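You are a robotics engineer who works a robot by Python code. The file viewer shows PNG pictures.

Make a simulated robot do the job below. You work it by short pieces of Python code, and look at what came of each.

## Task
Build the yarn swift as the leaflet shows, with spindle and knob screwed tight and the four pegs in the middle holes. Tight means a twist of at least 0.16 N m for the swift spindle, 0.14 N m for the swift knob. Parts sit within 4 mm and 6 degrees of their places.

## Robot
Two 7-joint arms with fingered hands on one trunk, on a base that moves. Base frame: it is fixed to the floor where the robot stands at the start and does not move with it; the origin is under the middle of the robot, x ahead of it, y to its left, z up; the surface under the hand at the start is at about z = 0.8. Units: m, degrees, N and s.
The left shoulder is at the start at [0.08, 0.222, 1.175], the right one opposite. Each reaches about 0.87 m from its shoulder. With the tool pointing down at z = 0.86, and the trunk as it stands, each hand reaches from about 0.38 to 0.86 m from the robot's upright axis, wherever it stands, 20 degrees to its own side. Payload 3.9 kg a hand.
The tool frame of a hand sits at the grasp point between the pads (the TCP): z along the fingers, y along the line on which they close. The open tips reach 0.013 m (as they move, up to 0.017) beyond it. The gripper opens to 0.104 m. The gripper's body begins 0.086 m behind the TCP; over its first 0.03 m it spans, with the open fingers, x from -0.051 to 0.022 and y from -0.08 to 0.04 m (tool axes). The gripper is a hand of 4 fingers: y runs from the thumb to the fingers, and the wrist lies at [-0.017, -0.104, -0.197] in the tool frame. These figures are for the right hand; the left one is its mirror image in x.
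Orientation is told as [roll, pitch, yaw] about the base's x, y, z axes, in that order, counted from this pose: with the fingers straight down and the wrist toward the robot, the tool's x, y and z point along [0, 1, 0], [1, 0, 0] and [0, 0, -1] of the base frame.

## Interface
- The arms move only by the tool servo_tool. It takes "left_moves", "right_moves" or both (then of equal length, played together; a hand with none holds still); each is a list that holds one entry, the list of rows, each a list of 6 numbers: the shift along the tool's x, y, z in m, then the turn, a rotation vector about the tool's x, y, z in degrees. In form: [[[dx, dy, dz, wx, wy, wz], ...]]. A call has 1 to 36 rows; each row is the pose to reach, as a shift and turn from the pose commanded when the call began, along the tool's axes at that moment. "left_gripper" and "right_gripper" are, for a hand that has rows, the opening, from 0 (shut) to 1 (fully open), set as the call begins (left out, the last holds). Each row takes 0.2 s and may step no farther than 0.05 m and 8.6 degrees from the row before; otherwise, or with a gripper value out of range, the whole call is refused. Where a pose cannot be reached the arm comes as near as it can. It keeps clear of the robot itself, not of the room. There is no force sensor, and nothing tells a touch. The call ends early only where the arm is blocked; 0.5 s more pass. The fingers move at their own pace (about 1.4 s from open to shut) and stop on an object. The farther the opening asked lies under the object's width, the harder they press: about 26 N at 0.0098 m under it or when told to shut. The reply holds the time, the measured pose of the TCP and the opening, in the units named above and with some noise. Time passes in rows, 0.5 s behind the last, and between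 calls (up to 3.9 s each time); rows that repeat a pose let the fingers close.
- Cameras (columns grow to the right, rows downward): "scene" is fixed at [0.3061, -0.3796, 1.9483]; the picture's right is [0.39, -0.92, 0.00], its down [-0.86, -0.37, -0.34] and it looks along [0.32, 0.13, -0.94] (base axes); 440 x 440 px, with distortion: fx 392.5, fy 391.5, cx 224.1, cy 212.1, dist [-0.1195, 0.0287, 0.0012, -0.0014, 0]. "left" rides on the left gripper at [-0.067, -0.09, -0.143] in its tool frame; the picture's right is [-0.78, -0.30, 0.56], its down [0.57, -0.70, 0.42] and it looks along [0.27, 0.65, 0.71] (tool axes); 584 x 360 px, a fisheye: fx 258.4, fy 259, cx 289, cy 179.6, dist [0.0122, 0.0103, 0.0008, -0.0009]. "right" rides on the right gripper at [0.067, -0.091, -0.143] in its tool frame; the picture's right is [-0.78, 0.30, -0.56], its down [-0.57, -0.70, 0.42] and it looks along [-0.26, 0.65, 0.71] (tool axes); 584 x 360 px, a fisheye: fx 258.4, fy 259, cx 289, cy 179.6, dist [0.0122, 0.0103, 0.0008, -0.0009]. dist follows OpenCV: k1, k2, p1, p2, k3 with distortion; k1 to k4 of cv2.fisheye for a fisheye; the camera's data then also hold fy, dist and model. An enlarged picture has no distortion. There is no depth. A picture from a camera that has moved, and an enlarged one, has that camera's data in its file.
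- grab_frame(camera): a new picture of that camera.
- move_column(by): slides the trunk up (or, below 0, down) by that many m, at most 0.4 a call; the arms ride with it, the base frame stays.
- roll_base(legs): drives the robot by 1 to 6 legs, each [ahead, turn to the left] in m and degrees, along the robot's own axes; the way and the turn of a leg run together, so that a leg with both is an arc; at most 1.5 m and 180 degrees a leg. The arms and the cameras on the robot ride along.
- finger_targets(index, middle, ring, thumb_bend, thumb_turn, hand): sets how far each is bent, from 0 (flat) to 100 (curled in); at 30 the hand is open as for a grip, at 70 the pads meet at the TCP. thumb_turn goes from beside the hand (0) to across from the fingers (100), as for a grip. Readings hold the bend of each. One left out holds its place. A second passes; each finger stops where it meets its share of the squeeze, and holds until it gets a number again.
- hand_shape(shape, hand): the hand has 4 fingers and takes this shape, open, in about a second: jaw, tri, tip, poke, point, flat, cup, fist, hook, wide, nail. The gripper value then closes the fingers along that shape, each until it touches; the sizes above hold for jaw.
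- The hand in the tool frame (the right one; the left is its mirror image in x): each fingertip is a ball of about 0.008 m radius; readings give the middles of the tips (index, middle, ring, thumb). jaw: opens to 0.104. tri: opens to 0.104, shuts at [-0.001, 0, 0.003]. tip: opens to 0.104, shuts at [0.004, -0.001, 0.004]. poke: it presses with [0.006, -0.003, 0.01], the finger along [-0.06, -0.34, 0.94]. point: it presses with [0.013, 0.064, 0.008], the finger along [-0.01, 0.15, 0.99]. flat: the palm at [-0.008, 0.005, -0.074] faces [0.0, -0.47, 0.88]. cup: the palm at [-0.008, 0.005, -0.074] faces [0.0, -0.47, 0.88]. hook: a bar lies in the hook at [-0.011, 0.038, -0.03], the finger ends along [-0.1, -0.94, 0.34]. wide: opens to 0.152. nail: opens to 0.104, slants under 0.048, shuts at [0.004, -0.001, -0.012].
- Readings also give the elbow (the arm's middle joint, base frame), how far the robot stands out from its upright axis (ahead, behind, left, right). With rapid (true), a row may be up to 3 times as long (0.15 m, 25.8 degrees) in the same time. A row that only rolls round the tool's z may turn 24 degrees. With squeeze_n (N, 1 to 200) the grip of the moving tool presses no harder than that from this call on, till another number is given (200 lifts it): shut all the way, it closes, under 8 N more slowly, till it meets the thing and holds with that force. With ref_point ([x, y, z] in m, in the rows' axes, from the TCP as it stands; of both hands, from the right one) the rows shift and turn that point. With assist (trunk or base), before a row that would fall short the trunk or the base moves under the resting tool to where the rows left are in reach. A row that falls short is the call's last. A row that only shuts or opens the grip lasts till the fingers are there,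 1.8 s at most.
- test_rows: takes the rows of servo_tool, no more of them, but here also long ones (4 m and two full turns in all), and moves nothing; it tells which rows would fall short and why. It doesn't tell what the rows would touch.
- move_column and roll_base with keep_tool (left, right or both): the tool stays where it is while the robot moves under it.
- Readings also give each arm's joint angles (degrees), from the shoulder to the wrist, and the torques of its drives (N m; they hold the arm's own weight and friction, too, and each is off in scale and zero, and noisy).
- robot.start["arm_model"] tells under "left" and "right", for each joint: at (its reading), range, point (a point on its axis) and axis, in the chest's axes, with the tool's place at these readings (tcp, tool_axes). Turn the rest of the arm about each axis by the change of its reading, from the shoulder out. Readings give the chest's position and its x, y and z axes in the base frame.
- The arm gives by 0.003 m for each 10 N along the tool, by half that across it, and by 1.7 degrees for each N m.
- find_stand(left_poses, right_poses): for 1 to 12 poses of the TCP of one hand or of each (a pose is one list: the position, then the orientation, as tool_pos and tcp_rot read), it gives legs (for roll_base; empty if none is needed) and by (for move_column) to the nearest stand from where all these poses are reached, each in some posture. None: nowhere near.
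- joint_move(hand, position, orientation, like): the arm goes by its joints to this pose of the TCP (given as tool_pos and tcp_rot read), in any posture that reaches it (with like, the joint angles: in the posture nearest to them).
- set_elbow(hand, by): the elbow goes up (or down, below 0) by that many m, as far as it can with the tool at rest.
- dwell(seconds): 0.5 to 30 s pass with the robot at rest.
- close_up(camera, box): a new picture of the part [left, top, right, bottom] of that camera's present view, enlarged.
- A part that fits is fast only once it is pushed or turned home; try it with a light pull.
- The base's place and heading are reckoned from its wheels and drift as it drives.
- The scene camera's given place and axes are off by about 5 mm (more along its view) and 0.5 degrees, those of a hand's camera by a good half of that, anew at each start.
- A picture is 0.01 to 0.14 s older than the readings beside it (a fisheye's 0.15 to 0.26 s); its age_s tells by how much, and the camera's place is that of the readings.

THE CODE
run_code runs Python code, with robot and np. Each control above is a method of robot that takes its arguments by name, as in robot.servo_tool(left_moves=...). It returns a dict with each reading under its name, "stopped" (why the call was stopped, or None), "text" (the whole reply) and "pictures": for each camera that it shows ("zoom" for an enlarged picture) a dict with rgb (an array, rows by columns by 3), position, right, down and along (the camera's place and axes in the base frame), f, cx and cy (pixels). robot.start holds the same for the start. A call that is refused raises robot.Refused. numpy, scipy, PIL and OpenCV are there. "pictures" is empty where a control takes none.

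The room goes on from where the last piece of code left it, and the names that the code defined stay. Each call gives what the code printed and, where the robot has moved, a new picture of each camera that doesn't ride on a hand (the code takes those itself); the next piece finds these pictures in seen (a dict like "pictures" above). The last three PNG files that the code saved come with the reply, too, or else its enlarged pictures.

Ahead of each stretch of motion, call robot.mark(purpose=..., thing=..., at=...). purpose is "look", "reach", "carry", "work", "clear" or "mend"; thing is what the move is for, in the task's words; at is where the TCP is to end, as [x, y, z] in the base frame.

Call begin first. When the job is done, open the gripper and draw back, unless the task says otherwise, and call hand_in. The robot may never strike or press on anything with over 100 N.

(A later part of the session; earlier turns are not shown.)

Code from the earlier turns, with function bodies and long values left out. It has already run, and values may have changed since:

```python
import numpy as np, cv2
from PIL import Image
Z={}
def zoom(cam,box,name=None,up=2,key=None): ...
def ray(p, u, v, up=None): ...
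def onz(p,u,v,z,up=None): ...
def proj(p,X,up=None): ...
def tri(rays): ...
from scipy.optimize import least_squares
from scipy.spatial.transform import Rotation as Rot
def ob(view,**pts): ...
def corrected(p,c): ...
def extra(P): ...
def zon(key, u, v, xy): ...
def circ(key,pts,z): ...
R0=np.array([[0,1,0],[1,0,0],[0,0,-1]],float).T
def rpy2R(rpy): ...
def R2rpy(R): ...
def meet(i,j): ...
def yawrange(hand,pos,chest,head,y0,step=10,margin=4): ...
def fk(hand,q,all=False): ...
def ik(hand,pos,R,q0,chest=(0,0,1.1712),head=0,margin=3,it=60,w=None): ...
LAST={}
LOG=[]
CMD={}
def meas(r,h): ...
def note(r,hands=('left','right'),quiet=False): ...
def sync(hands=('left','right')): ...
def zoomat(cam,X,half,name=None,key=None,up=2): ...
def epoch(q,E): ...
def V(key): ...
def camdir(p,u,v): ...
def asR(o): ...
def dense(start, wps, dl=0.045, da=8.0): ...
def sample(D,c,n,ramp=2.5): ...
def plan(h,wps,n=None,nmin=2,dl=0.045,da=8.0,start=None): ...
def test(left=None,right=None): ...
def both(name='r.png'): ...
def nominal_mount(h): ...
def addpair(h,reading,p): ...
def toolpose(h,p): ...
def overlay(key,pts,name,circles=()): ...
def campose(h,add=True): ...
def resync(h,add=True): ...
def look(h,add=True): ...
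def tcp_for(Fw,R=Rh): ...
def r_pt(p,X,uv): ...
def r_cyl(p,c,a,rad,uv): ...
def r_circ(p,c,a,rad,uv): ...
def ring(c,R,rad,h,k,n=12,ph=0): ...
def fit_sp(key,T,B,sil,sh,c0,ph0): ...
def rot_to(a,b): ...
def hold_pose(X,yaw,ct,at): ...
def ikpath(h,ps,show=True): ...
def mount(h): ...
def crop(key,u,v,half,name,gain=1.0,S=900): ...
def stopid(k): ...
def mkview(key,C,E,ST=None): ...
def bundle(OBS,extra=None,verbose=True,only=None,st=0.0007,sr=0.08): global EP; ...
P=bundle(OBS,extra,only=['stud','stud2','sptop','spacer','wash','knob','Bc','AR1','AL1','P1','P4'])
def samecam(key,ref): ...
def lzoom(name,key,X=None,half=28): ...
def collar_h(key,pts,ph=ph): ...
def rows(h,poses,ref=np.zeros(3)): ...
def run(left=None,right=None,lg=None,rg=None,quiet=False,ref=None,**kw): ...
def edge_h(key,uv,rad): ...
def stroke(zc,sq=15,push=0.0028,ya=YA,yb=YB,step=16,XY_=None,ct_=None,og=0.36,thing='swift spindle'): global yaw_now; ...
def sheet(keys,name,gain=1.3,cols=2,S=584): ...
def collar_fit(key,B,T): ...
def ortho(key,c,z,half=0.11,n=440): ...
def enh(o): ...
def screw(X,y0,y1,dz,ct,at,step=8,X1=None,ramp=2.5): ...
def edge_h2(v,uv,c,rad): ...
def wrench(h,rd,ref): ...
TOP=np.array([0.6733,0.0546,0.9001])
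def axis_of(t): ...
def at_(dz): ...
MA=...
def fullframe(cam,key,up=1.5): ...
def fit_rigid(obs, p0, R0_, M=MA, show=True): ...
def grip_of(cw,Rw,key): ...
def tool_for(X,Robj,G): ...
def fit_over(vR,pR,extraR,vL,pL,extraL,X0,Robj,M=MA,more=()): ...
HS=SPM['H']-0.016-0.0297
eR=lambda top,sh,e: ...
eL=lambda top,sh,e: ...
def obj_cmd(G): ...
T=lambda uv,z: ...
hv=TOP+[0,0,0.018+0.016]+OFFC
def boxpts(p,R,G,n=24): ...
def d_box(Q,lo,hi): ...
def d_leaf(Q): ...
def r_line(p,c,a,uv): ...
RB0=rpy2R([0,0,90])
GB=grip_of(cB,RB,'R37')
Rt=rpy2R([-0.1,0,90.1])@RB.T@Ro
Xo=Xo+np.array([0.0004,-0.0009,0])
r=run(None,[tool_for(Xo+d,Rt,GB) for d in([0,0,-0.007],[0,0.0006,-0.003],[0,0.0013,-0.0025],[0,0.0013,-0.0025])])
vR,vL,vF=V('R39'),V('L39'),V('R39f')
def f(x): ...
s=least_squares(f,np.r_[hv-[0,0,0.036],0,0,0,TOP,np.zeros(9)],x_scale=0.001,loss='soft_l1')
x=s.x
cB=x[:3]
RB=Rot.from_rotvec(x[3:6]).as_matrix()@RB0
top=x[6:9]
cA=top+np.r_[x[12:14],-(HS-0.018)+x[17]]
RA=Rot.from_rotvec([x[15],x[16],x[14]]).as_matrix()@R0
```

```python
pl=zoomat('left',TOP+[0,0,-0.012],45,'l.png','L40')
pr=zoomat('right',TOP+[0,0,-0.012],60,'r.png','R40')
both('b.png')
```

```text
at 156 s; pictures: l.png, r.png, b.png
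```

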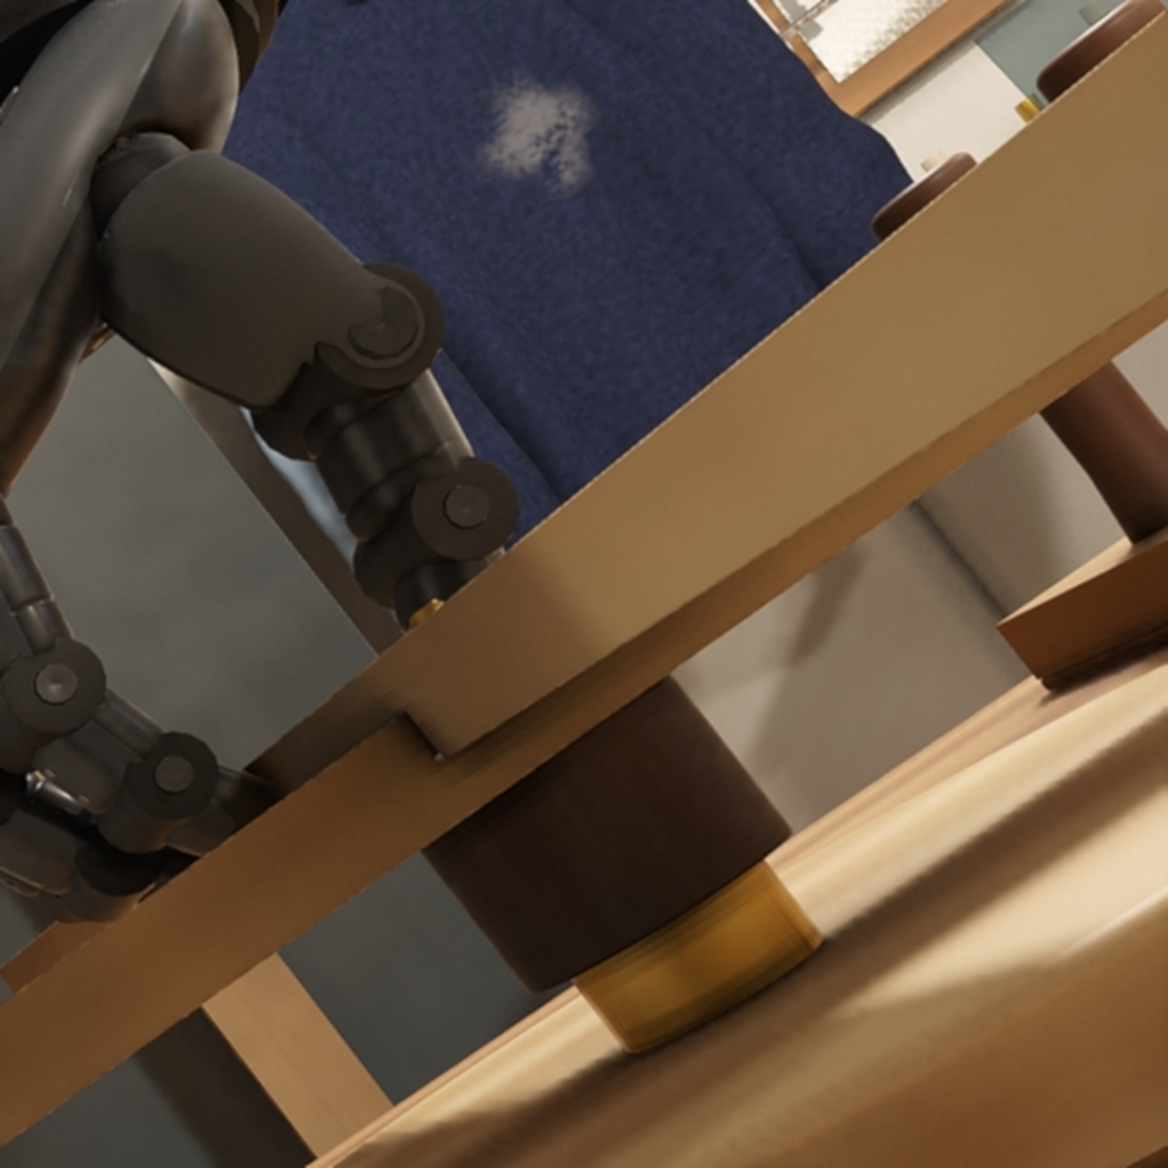

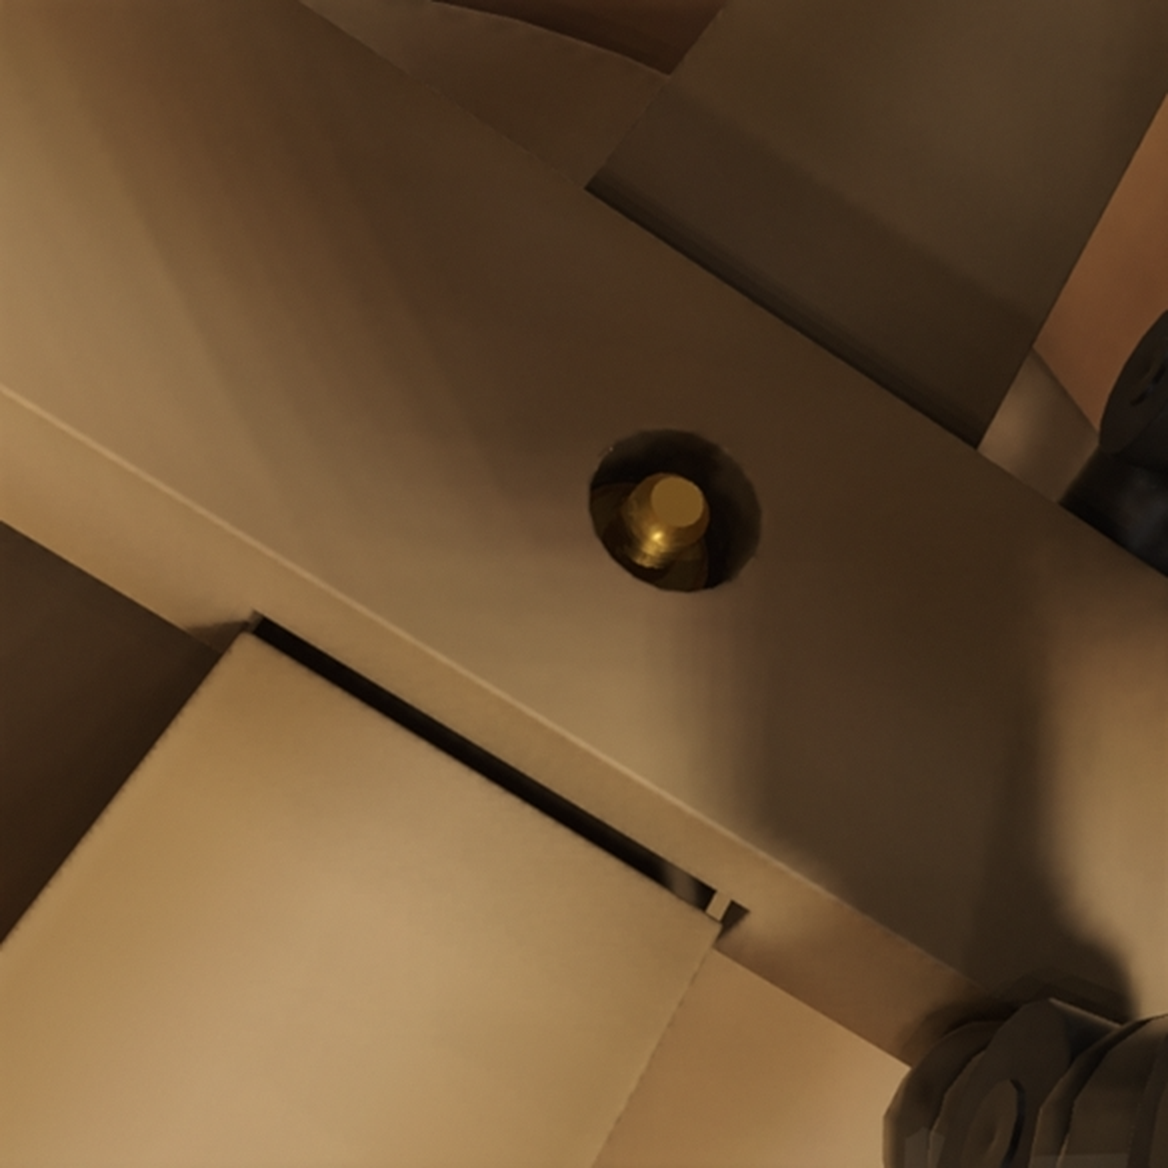

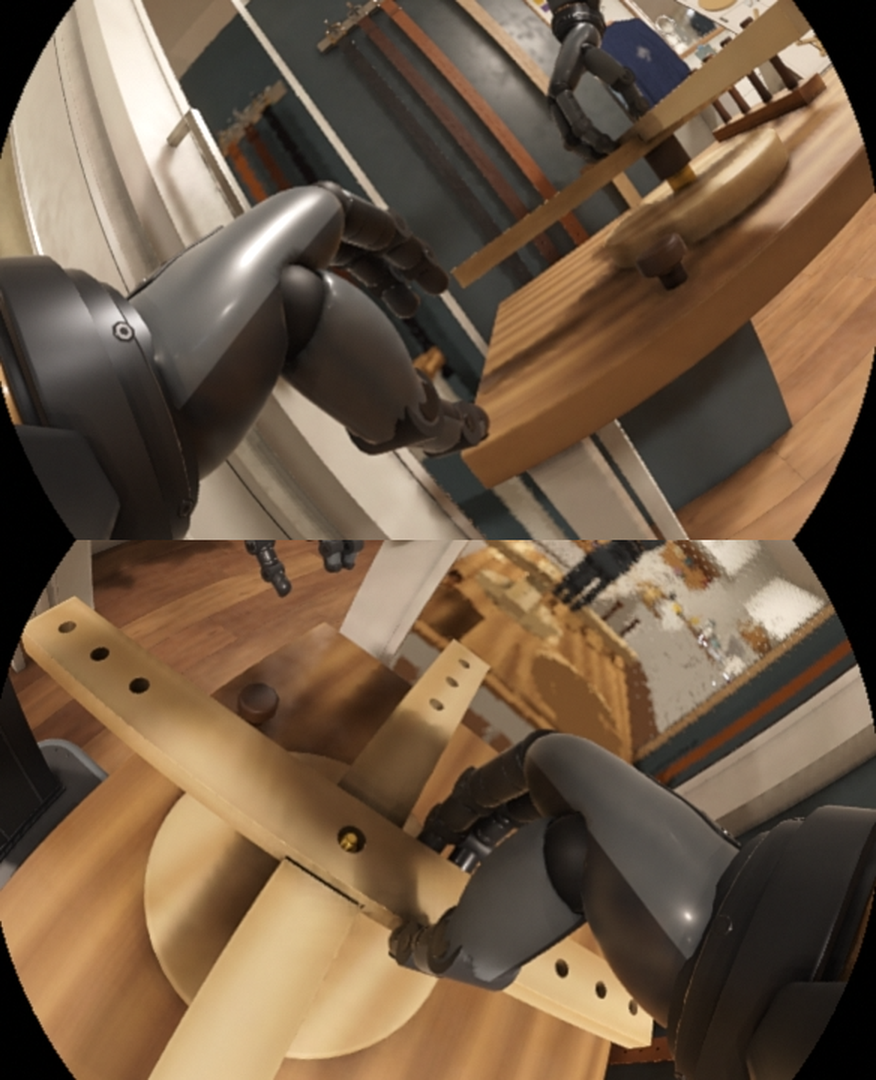

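```python
ps=[tool_for(Xo+np.array([-0.0002,0.001,dz]),Rt,GB) for dz in (-0.0032,-0.005,-0.0075,-0.010,-0.012,-0.0128)]
robot.mark(purpose='carry',thing='upper swift arm',at=[float(x) for x in ps[-1][0]])
r=run(None,ps)
look('right')
pl=zoomat('left',TOP+[0,0,-0.012],45,'l.png','L41')
pr=zoomat('right',TOP+[0,0,-0.012],60,'r.png','R41')
```

```text
t 157.8 stopped None
  right [0.7182, 0.0551, 0.8861] [4.5, 1.0, 91.6] w 0.0289 elbow [0.4755, -0.2376, 0.9906] q [45.2, 12.7, -31.3, 86.3, 64.7, -89.0, -37.0] tq [18.15, -0.9, 5.14, 7.16, -0.04, 0.69, 0.23]
right cam-derived [0.7177 0.0543 0.8863] [ 4.4748  0.9806 91.6378] minus cmd [-1.3656 -1.6667  0.52  ] [-0.1227  0.289   0.0097]
at 158 s; pictures: scene, l.png, r.png
```

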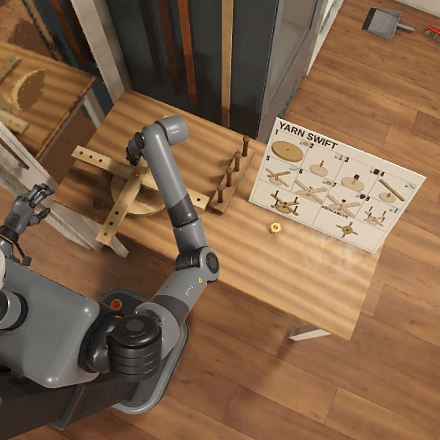

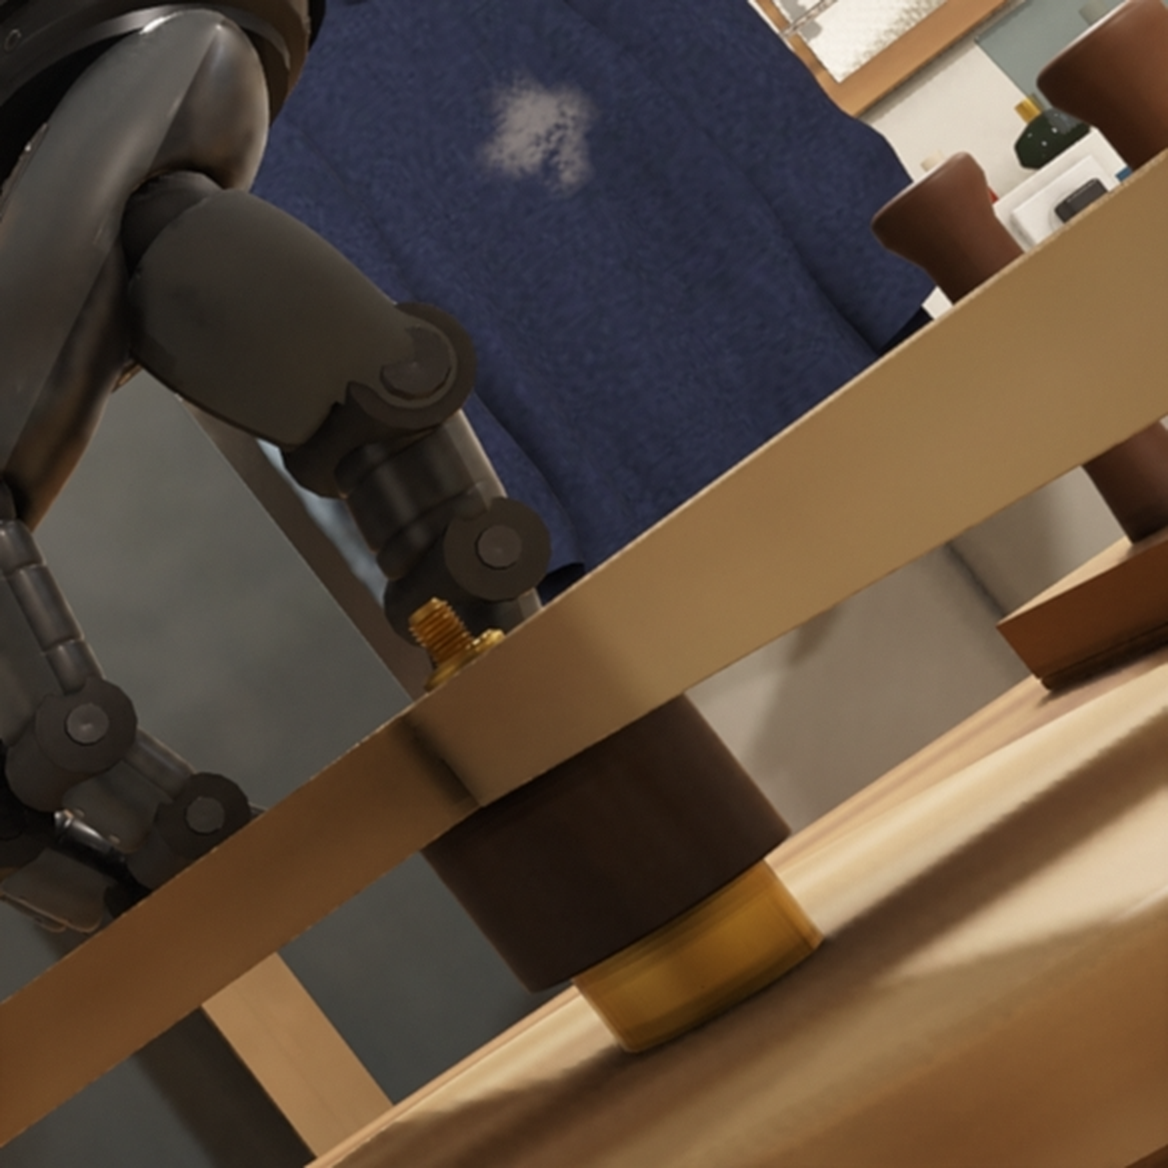

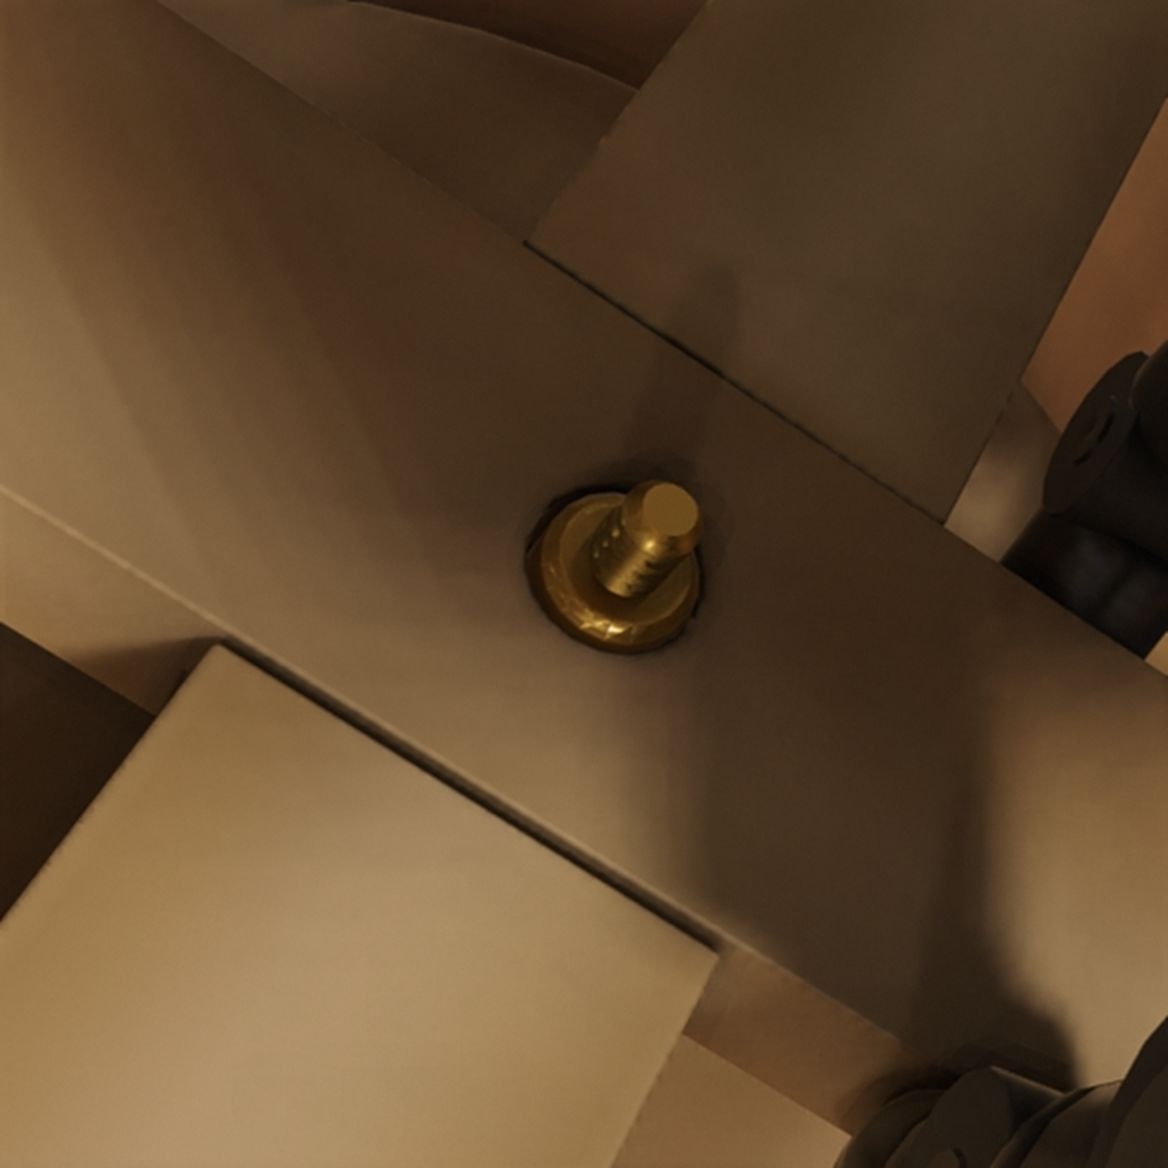

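```python
W0=np.array([0.710,-0.3835,0.8124])
p=zoomat('scene',W0,22,'s.png','S42')
print([k for k in Z.keys()])
seen_=set()
for d in LOG:
    ft=d.get('right_fingertips'); k=(d.get('right_hand_shape') or d.get('right_shape'),round(d['right_grip_width'],3))
    if k not in seen_:
        seen_.add(k); print(d['time_s'],k,ft)
print(LAST.keys())
```

```text
['L0base', 'R0base', 'R0sp', 'S0base', 'S0sp', 'S0mid', 'R0arms', 'R0pegs', 'L0arms', 'S0pegs', 'L0knob', 'S0knob', 'R0wash', 'R0knob', 'S0wash', 'Sfull', 'S0left', 'S0rob', 'L0left', 'R1arms', 'L1arms', 'R1sp', 'L1stud', 'R1stud', 'L1knob', 'L2stud', 'R2sp', 'R2B', 'R2A', 'R2wash', 'L3stud', 'R3sp', 'L4stud', 'R4sp', 'R5sp', 'S5base', 'S6base', 'S7base', 'L7stud', 'R7stud', 'R7sp', 'L8', 'R8', 'S8', 'R8arms', 'L8knob', 'L8rack', 'L9', 'R9', 'L10', 'R10', 'L11', 'L12', 'R12', 'L13', 'R13', 'L14', 'R14', 'L15', 'L16', 'L17', 'S17base', 'R17', 'L18', 'L19', 'L20', 'S20base', 'L21', 'S21base', 'S21', 'L21b', 'R22', 'S22', 'R23', 'S23', 'R24', 'S24', 'R25', 'S25', 'L25', 'R26', 'L26', 'L27', 'L28', 'R29', 'L29', 'R30', 'S30', 'R30f', 'R31', 'R31f', 'L31', 'R32', 'L32', 'L33', 'R34', 'S34', 'R35', 'R35f', 'R36', 'R36f', 'L36', 'R37', 'R37f', 'L37', 'R38', 'L38', 'R38f', 'R39', 'L39', 'R39f', 'L40', 'R40', 'L41', 'R41', 'S42']
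2.1 ('jaw', 0.104) [[0.0117, 0.0587, 0.0033], [-0.0113, 0.0598, 0.0038], [-0.035, 0.0603, 0.0], [0.0001, -0.0601, 0.0006]]
3.9 ('tri', 0.104) [[0.0117, 0.0587, 0.0033], [-0.0113, 0.0598, 0.0038], [-0.0301, -0.0073, -0.0515], [0.0001, -0.0601, 0.0006]]
6.8 ('tri', 0.047) [[0.0099, 0.0311, 0.0036], [-0.0115, 0.0315, 0.0043], [-0.0302, -0.0067, -0.0541], [-0.0003, -0.034, 0.0025]]
9.7 ('tri', 0.019) [[0.0081, 0.0169, 0.0038], [-0.0108, 0.0147, 0.0032], [-0.0302, -0.0067, -0.0541], [-0.0001, -0.0212, 0.0027]]
13.4 ('tri', 0.015) [[0.0078, 0.0167, 0.0047], [-0.0113, 0.0144, 0.0035], [-0.0302, -0.0045, -0.0651], [0.0004, -0.0195, 0.0031]]
33.9 ('tri', 0.044) [[0.0095, 0.0294, 0.0043], [-0.0111, 0.0299, 0.0038], [-0.0302, -0.0077, -0.0541], [0.0006, -0.031, 0.0028]]
35.8 ('tri', 0.02) [[0.0077, 0.0173, 0.0034], [-0.0114, 0.0149, 0.004], [-0.0298, -0.0068, -0.0596], [0.0, -0.0205, 0.003]]
42.9 ('tri', 0.038) [[0.0083, 0.0259, 0.0036], [-0.0104, 0.0265, 0.0038], [-0.0287, -0.0077, -0.0539], [0.0005, -0.0279, 0.0031]]
50.6 ('tri', 0.037) [[0.0088, 0.0269, 0.0045], [-0.0107, 0.0264, 0.0038], [-0.0295, -0.0074, -0.0538], [-0.0006, -0.0269, 0.0034]]
54.9 ('tri', 0.018) [[0.0079, 0.0178, 0.004], [-0.0108, 0.015, 0.0041], [-0.0301, -0.0057, -0.0644], [-0.0002, -0.0197, 0.0031]]
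66.7 ('tri', 0.039) [[0.0093, 0.0255, 0.004], [-0.0107, 0.027, 0.0045], [-0.0304, -0.0068, -0.0544], [0.0002, -0.0264, 0.0032]]
100.0 ('tri', 0.003) [[0.007, 0.0042, 0.0035], [-0.0113, 0.003, 0.0018], [-0.03, -0.0044, -0.0638], [0.0011, -0.0052, 0.0001]]
102.5 ('tri', 0.05) [[0.0101, 0.033, 0.0049], [-0.0112, 0.0324, 0.0035], [-0.0296, -0.0074, -0.0548], [-0.0001, -0.0337, 0.0022]]
106.6 ('tri', 0.017) [[0.0079, 0.015, 0.0022], [-0.0117, 0.0152, 0.0037], [-0.03, -0.0051, -0.0642], [-0.0037, -0.0187, 0.0021]]
107.8 ('tri', 0.016) [[0.0079, 0.015, 0.0022], [-0.0108, 0.0158, 0.0049], [-0.03, -0.0051, -0.0642], [-0.0038, -0.0192, 0.0012]]
112.7 ('tri', 0.058) [[0.0102, 0.037, 0.0038], [-0.011, 0.0367, 0.0032], [-0.0296, -0.0072, -0.0537], [-0.0008, -0.0382, 0.0026]]
115.8 ('tri', 0.029) [[0.0091, 0.021, 0.0044], [-0.0116, 0.0204, 0.0039], [-0.03, -0.007, -0.0561], [-0.0004, -0.0247, 0.0029]]
120.0 ('tri', 0.026) [[0.0091, 0.021, 0.0044], [-0.0111, 0.0183, 0.0046], [-0.0301, -0.0047, -0.0645], [-0.0004, -0.0247, 0.0029]]
124.0 ('jaw', 0.099) [[0.0126, 0.058, 0.0028], [-0.0108, 0.0545, 0.0054], [-0.034, 0.0512, 0.0018], [-0.0004, -0.0578, 0.0015]]
129.3 ('jaw', 0.065) [[0.0109, 0.0382, 0.0041], [-0.011, 0.0393, 0.0038], [-0.0333, 0.0397, 0.0004], [0.0, -0.0408, 0.0024]]
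132.1 ('jaw', 0.036) [[0.0084, 0.0248, 0.0036], [-0.0104, 0.0238, 0.0039], [-0.0324, 0.0236, 0.001], [0.0007, -0.0307, 0.0037]]
133.4 ('jaw', 0.03) [[0.0092, 0.0233, 0.0033], [-0.0115, 0.0225, 0.0039], [-0.0316, 0.0233, 0.0], [0.0006, -0.0282, 0.0027]]
137.4 ('jaw', 0.029) [[0.0092, 0.0233, 0.0033], [-0.0115, 0.0225, 0.0039], [-0.0316, 0.0233, 0.0], [0.0003, -0.0267, 0.0036]]
144.0 ('jaw', 0.049) [[0.0103, 0.0321, 0.0044], [-0.0113, 0.0315, 0.0038], [-0.0322, 0.0321, 0.0013], [0.0008, -0.0327, 0.0035]]
146.4 ('jaw', 0.033) [[0.0092, 0.0238, 0.0044], [-0.0112, 0.0233, 0.0039], [-0.0317, 0.0239, 0.0005], [-0.0002, -0.0269, 0.0031]]
dict_keys(['stopped', 'time_s', 'left_tool_pos', 'left_tcp_rot', 'left_grip_width', 'left_shape', 'left_bend', 'left_fingertips', 'left_joint angles', 'left_joint torques', 'left_elbow', 'right_tool_pos', 'right_tcp_rot', 'right_grip_width', 'right_shape', 'right_bend', 'right_fingertips', 'right_joint angles', 'right_joint torques', 'right_elbow', "right joints allow a turn about the tool's z of", 'trunk travel left (down, up)', 'robot x, y, heading', 'stands out', 'chest position', 'chest axes'])
at 158 s; pictures: s.png
```

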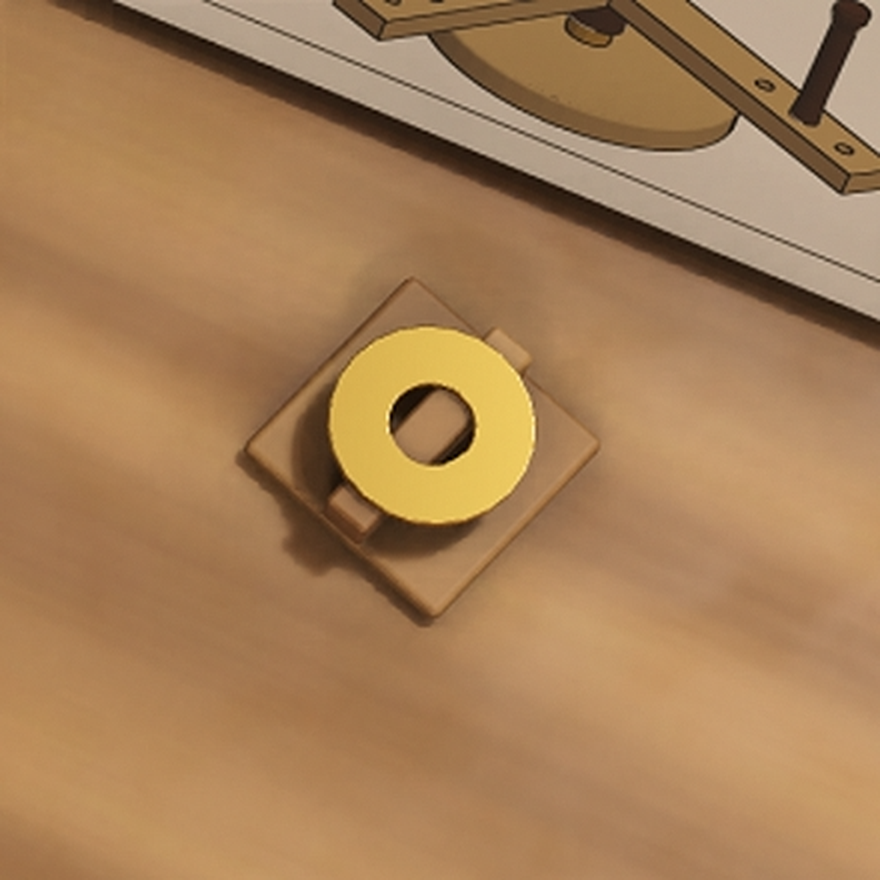

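```python
p0,Rr=CMD['right']
HW=np.array([0.709,-0.3835,0.862])
path=plan('right',[(p0+[0,0,0.025],Rr),(p0+[-0.003,-0.02,0.065],88),([0.705,-0.10,0.975],82),([0.70,-0.25,0.975],74),([0.705,-0.355,0.925],70),(HW,69)])
ps=[CMD['right']]+path+[path[-1]]
for q in ps: print(np.round(q[0],4),np.round(R2rpy(q[1]),1))
t=test(None,ps)
```

```text
[0.7191 0.056  0.8858] [ 4.2  0.9 91.6]
[0.7191 0.056  0.8975] [ 4.2  0.9 91.6]
[0.7185 0.0529 0.9255] [ 3.1  0.6 90.9]
[0.7148 0.0255 0.9559] [ 0.   0.  87.1]
[ 0.7109 -0.0156  0.9668] [ 0.   0.  85.2]
[ 0.7076 -0.0577  0.9727] [ 0.   0.  83.7]
[ 0.705  -0.1003  0.975 ] [ 0.  0. 82.]
[ 0.703  -0.1429  0.975 ] [ 0.   0.  79.7]
[ 0.7013 -0.1856  0.975 ] [ 0.   0.  77.3]
[ 0.7002 -0.2283  0.975 ] [ 0.  0. 75.]
[ 0.7003 -0.2708  0.9726] [ 0.   0.  73.1]
[ 0.7019 -0.3107  0.9576] [ 0.   0.  71.6]
[ 0.7042 -0.346   0.9339] [ 0.   0.  70.3]
[ 0.7068 -0.3714  0.9001] [ 0.   0.  69.4]
[ 0.7083 -0.3812  0.8735] [ 0.   0.  69.1]
[ 0.709  -0.3835  0.862 ] [ 0.  0. 69.]
[ 0.709  -0.3835  0.862 ] [ 0.  0. 69.]
TEST every row is in reach
right fingertips at the last pose, as now bent (base frame): [[0.709, -0.359, 0.857], [0.727, -0.366, 0.857], [0.746, -0.373, 0.86], [0.699, -0.409, 0.858]]
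at 158 s; pictures: scene
```

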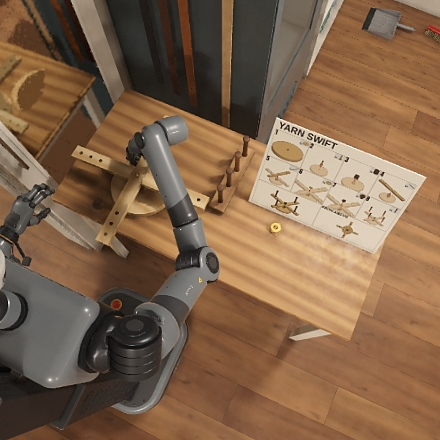

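```python
robot.mark(purpose='clear',thing='upper swift arm',at=[float(x) for x in ps[3][0]])
r=run(None,[CMD['right']],rg=0.52,quiet=True)
robot.mark(purpose='reach',thing='washer',at=[float(x) for x in HW])
r=run(None,path)
if not r['stopped']:
    r=note(robot.hand_shape(shape='tri',hand='right'),['right'])
look('right')
pr=zoomat('right',W0,40,'r.png','R43')
pl=zoomat('left',TOP+[0,0,-0.012],45,'l.png','L43')
p=zoomat('scene',TOP,70,'s.png','S43')
```

```text
t 162.7 stopped None
  right [0.7085, -0.3854, 0.8602] [0.1, -0.1, 69.2] w 0.0541 elbow [0.3451, -0.4281, 0.9953] q [16.6, 47.1, 4.0, 90.8, 80.6, -92.1, -59.9] tq [12.95, 9.38, 5.8, 5.76, -0.04, 0.47, 0.15]
t 163.6 stopped None
  right [0.7085, -0.3852, 0.8603] [0.0, 0.0, 69.2] w 0.0944 elbow [0.3451, -0.4281, 0.9953] q [16.6, 47.1, 4.0, 90.8, 80.6, -92.1, -59.8] tq [12.89, 9.83, 6.27, 6.1, 0.01, 0.39, 0.2]
right cam-derived [ 0.7083 -0.3836  0.8607] [-0.0303 -0.0149 69.1124] minus cmd [-0.6744 -0.0603 -1.3408] [ 0.0031 -0.0337  0.1124]
at 167 s; pictures: scene, r.png, l.png, s.png
```

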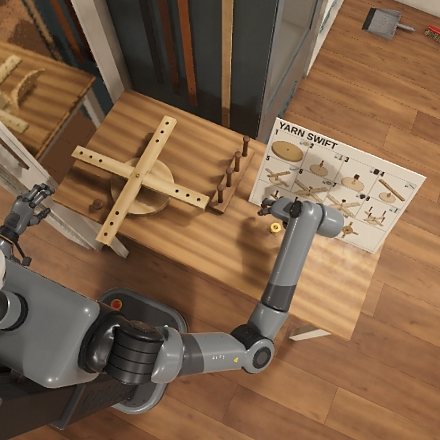

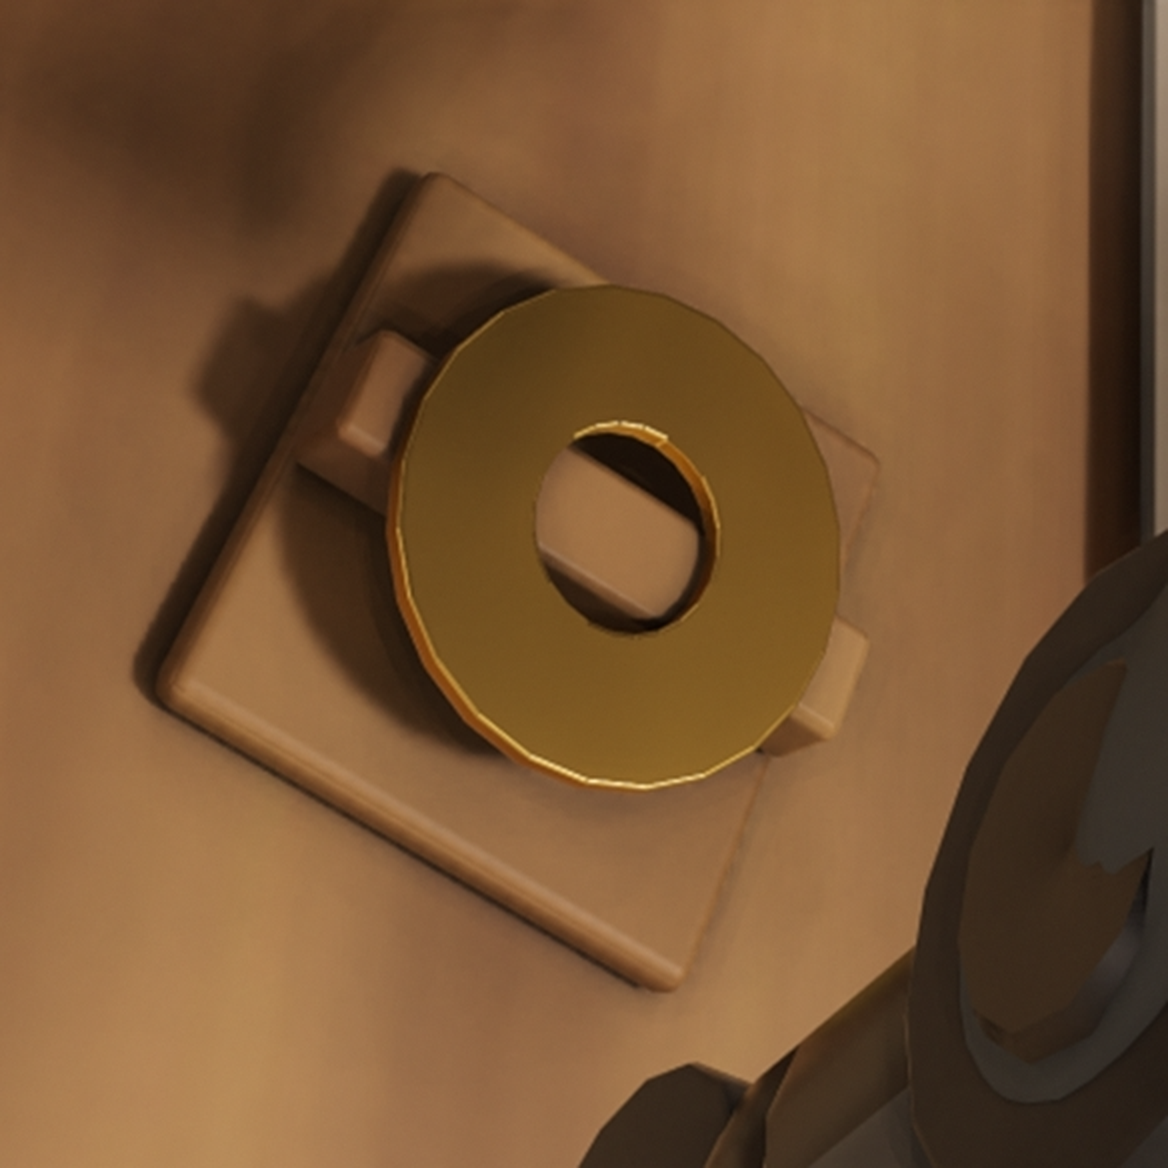

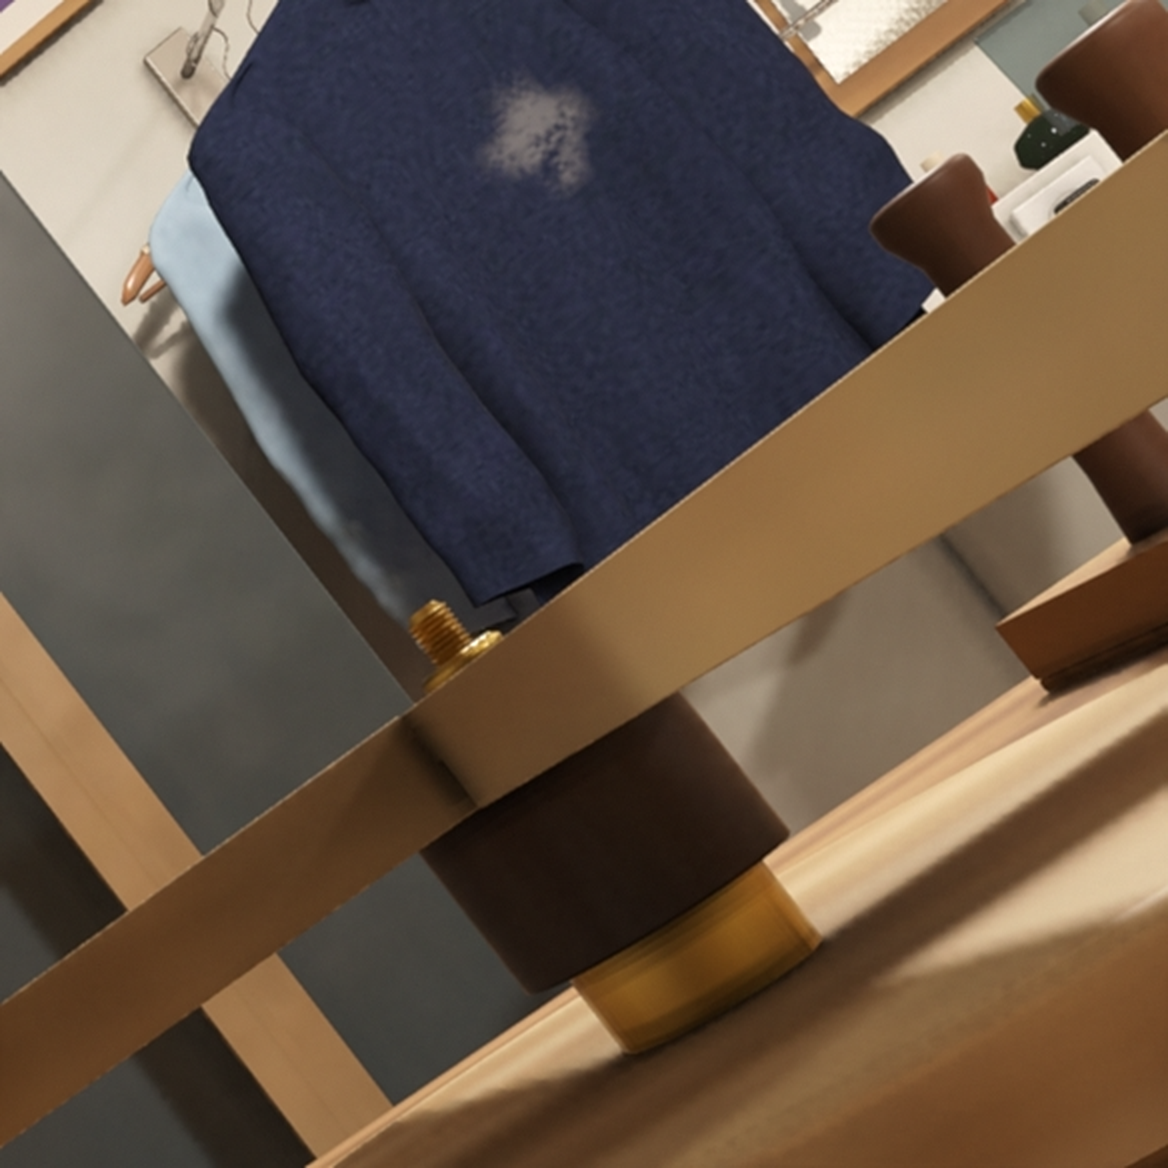

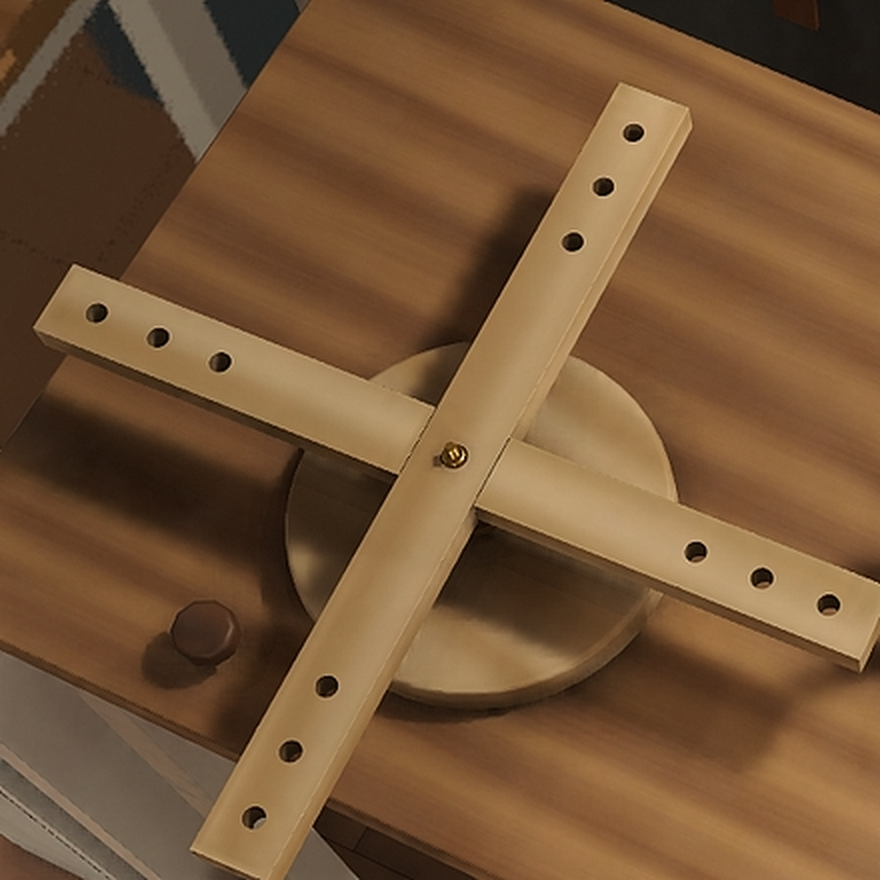

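```python
outer=[(610,285),(500,312),(410,425),(400,525),(420,632),(470,715),(585,780),(700,777),(800,700),(838,590),(830,480),(790,390),(715,318)]
inner=[(618,421),(570,440),(535,510),(550,580),(630,634),(700,605),(720,535),(700,470),(660,432)]
for z in (0.810,0.8124,0.815):
    print(z,circ('R43',outer,z),circ('R43',inner,z))
    print('   S',circ('S42',[(435,326),(329,425),(432,521),(536,425)],z))
c,_,_=circ('R43',outer,0.8124); uv=proj(V('R43'),np.r_[c,0.8124]); print(uv)
print('tri',tri([ray(V('R43'),*uv),ray(V('S42'),433,424)]))
# plate corners
for a,b in [((432,178),(410,281)),((170,683),(249,449)),((675,975),(433,613)),((876,461),(598,443))]:
    pass
cornR=[(432,178),(170,683),(675,975),(876,461)]
cornS=[(410,281),(249,449),(433,613),(598,443)]
for a in cornR: print('R',onz(V('R43'),*a,0.803))
for a in cornS: print('S',onz(V('S42'),*a,0.803))
print(V('R43')['position'])
for k in ('R2wash','R0wash'):
    print(k,V(k)['position'],proj(V(k),np.r_[c,0.8124]))
overlay('R2wash',[np.r_[c,0.8124]],'o.png',circles=[(np.r_[c,0.8124],[0,0,1],0.0158)])
print({k:np.round(v,4) for k,v in P.items() if 'w' in k.lower()})
```

```text
0.81 (array([ 0.7121, -0.3813]), np.float64(0.01614005927912805), np.float64(0.00011515576670221111)) (array([ 0.7122, -0.3812]), np.float64(0.0068017802008329565), np.float64(5.6075086491056695e-05))
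   S (array([ 0.711 , -0.3838]), np.float64(0.015916391994388122), np.float64(6.7722863380924e-05))
0.8124 (array([ 0.7108, -0.382 ]), np.float64(0.01594115728701326), np.float64(0.0001137366448140101)) (array([ 0.711, -0.382]), np.float64(0.006717958474511427), np.float64(5.538404526141095e-05))
   S (array([ 0.7102, -0.3838]), np.float64(0.015882900765514827), np.float64(6.758036111542573e-05))
0.815 (array([ 0.7095, -0.3829]), np.float64(0.015725680128872772), np.float64(0.0001121992627684247)) (array([ 0.7096, -0.3828]), np.float64(0.006627151604288416), np.float64(5.4635417262655046e-05))
   S (array([ 0.7093, -0.3838]), np.float64(0.01584661860089528), np.float64(6.742598366106283e-05))
[627.0034 528.067 ]
tri (array([ 0.7079, -0.3839,  0.8182]), [7.372648862249657e-05, 7.372648862255773e-05])
R [ 0.6991 -0.358   0.803 ]
R [ 0.6855 -0.3934  0.803 ]
R [ 0.7212 -0.4067  0.803 ]
R [ 0.735  -0.3712  0.803 ]
S [ 0.734  -0.3724  0.803 ]
S [ 0.6983 -0.3591  0.803 ]
S [ 0.6848 -0.3947  0.803 ]
S [ 0.7206 -0.4086  0.803 ]
[ 0.6122 -0.4423  1.0047]
R2wash [ 0.5356 -0.5465  1.0104] [349.6642 328.2396]
R0wash [ 0.4105 -0.2086  1.1832] [295.5867 267.0576]
{'wash': array([ 0.7101, -0.3835,  0.8124])}
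at 167 s; pictures: o.png
```

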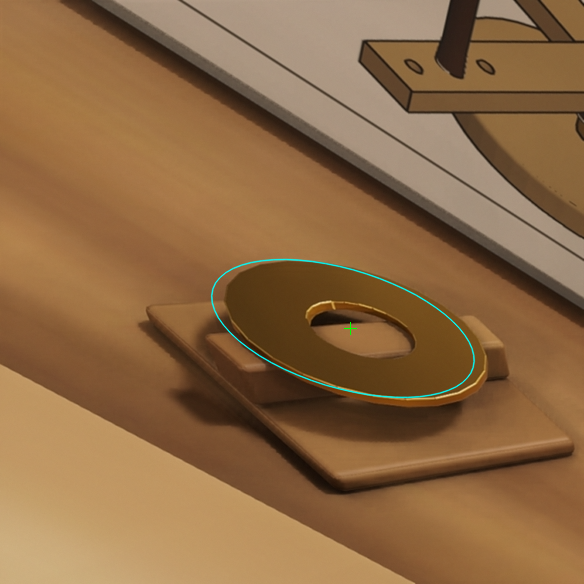

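```python
pos,R=toolpose('right',Z['R43']); print(pos,R2rpy(R))
# rib end vertical edge and plate corner
X=onz(V('R43'),340,432,0.8108); print(X,zon('R43',300,465,X))
X=onz(V('R2wash'),253,372,0.8108); print(X,zon('R2wash',264,403,X))
X=onz(V('R2wash'),341,476,0.803); print(X,zon('R2wash',343,491,X))
# washer thickness
X=onz(V('R43'),470,713,0.8124); print(zon('R43',461,722,X))
crop('R43',360,440,130,'c1.png',gain=1.6)
```

```text
[ 0.7083 -0.3836  0.8607] [-0.0256 -0.0158 69.1114]
[ 0.6914 -0.3789  0.8108] (np.float64(0.8041), np.float64(0.0005))
[ 0.6925 -0.381   0.8108] (np.float64(0.8046), np.float64(0.0001))
[ 0.6872 -0.3951  0.803 ] (np.float64(0.7996), np.float64(0.0004))
(np.float64(0.8109), np.float64(0.0003))
at 167 s; pictures: c1.png
```

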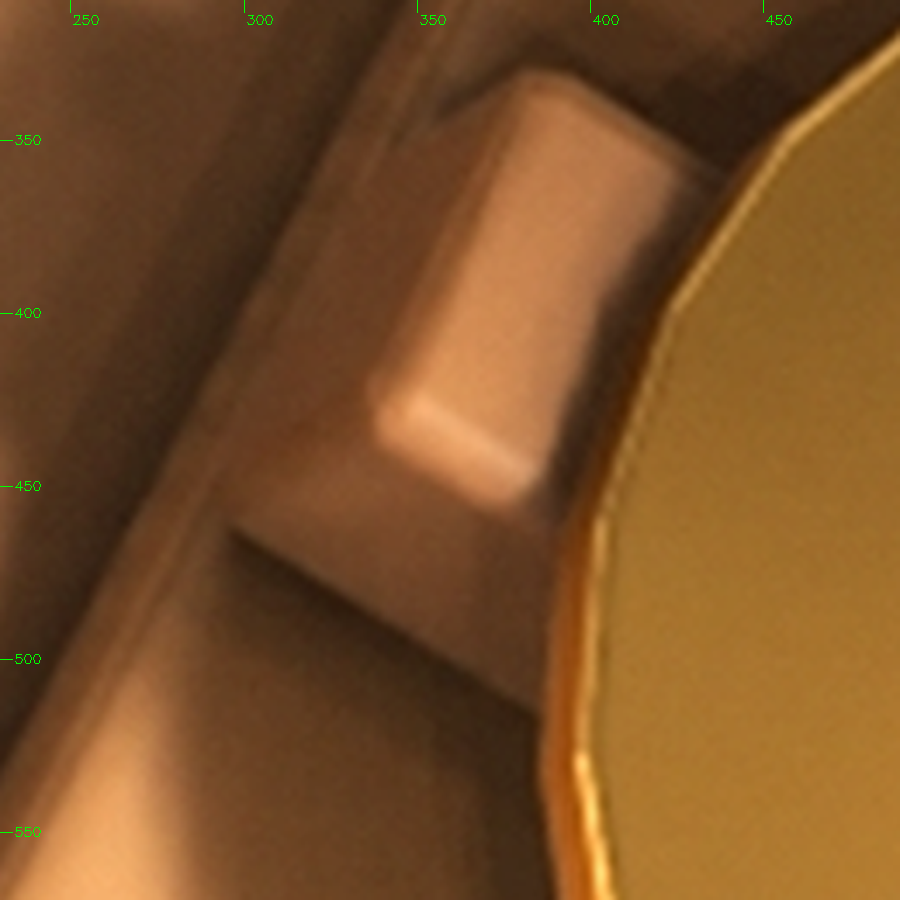

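```python
GW=np.array([0.7104,-0.3821,0.8185]); Rw=asR(69)
p0=CMD['right'][0]
ps=[(p0+(GW-p0)*np.array([a,a,b]),Rw) for a,b in ((0.3,0.06),(0.7,0.2),(1,0.42),(1,0.66),(1,0.87),(1,0.98),(1,1))]
robot.mark(purpose='reach',thing='washer',at=[float(x) for x in GW])
r=run(None,ps,rg=0.42)
look('right'); print(r['right_fingertips'])
pr=zoomat('right',W0,50,'r.png','R44')
```

```text
t 169.1 stopped None
  right [0.7093, -0.383, 0.8183] [0.0, 0.0, 69.2] w 0.0442 elbow [0.3391, -0.4236, 0.9857] q [15.7, 44.8, 1.5, 87.2, 78.4, -88.4, -63.7] tq [12.76, 9.63, 6.3, 6.78, -0.01, 0.36, 0.27]
right cam-derived [ 0.7094 -0.3818  0.8175] [-0.0113 -0.0785 69.0626] minus cmd [-1.0088  0.3219 -0.9619] [ 0.0693 -0.0387  0.0626]
[[0.0093, 0.0285, 0.0041], [-0.0116, 0.0297, 0.004], [-0.0303, -0.0069, -0.0541], [0.0003, -0.0302, 0.0027]]
at 169 s; pictures: scene, r.png
```

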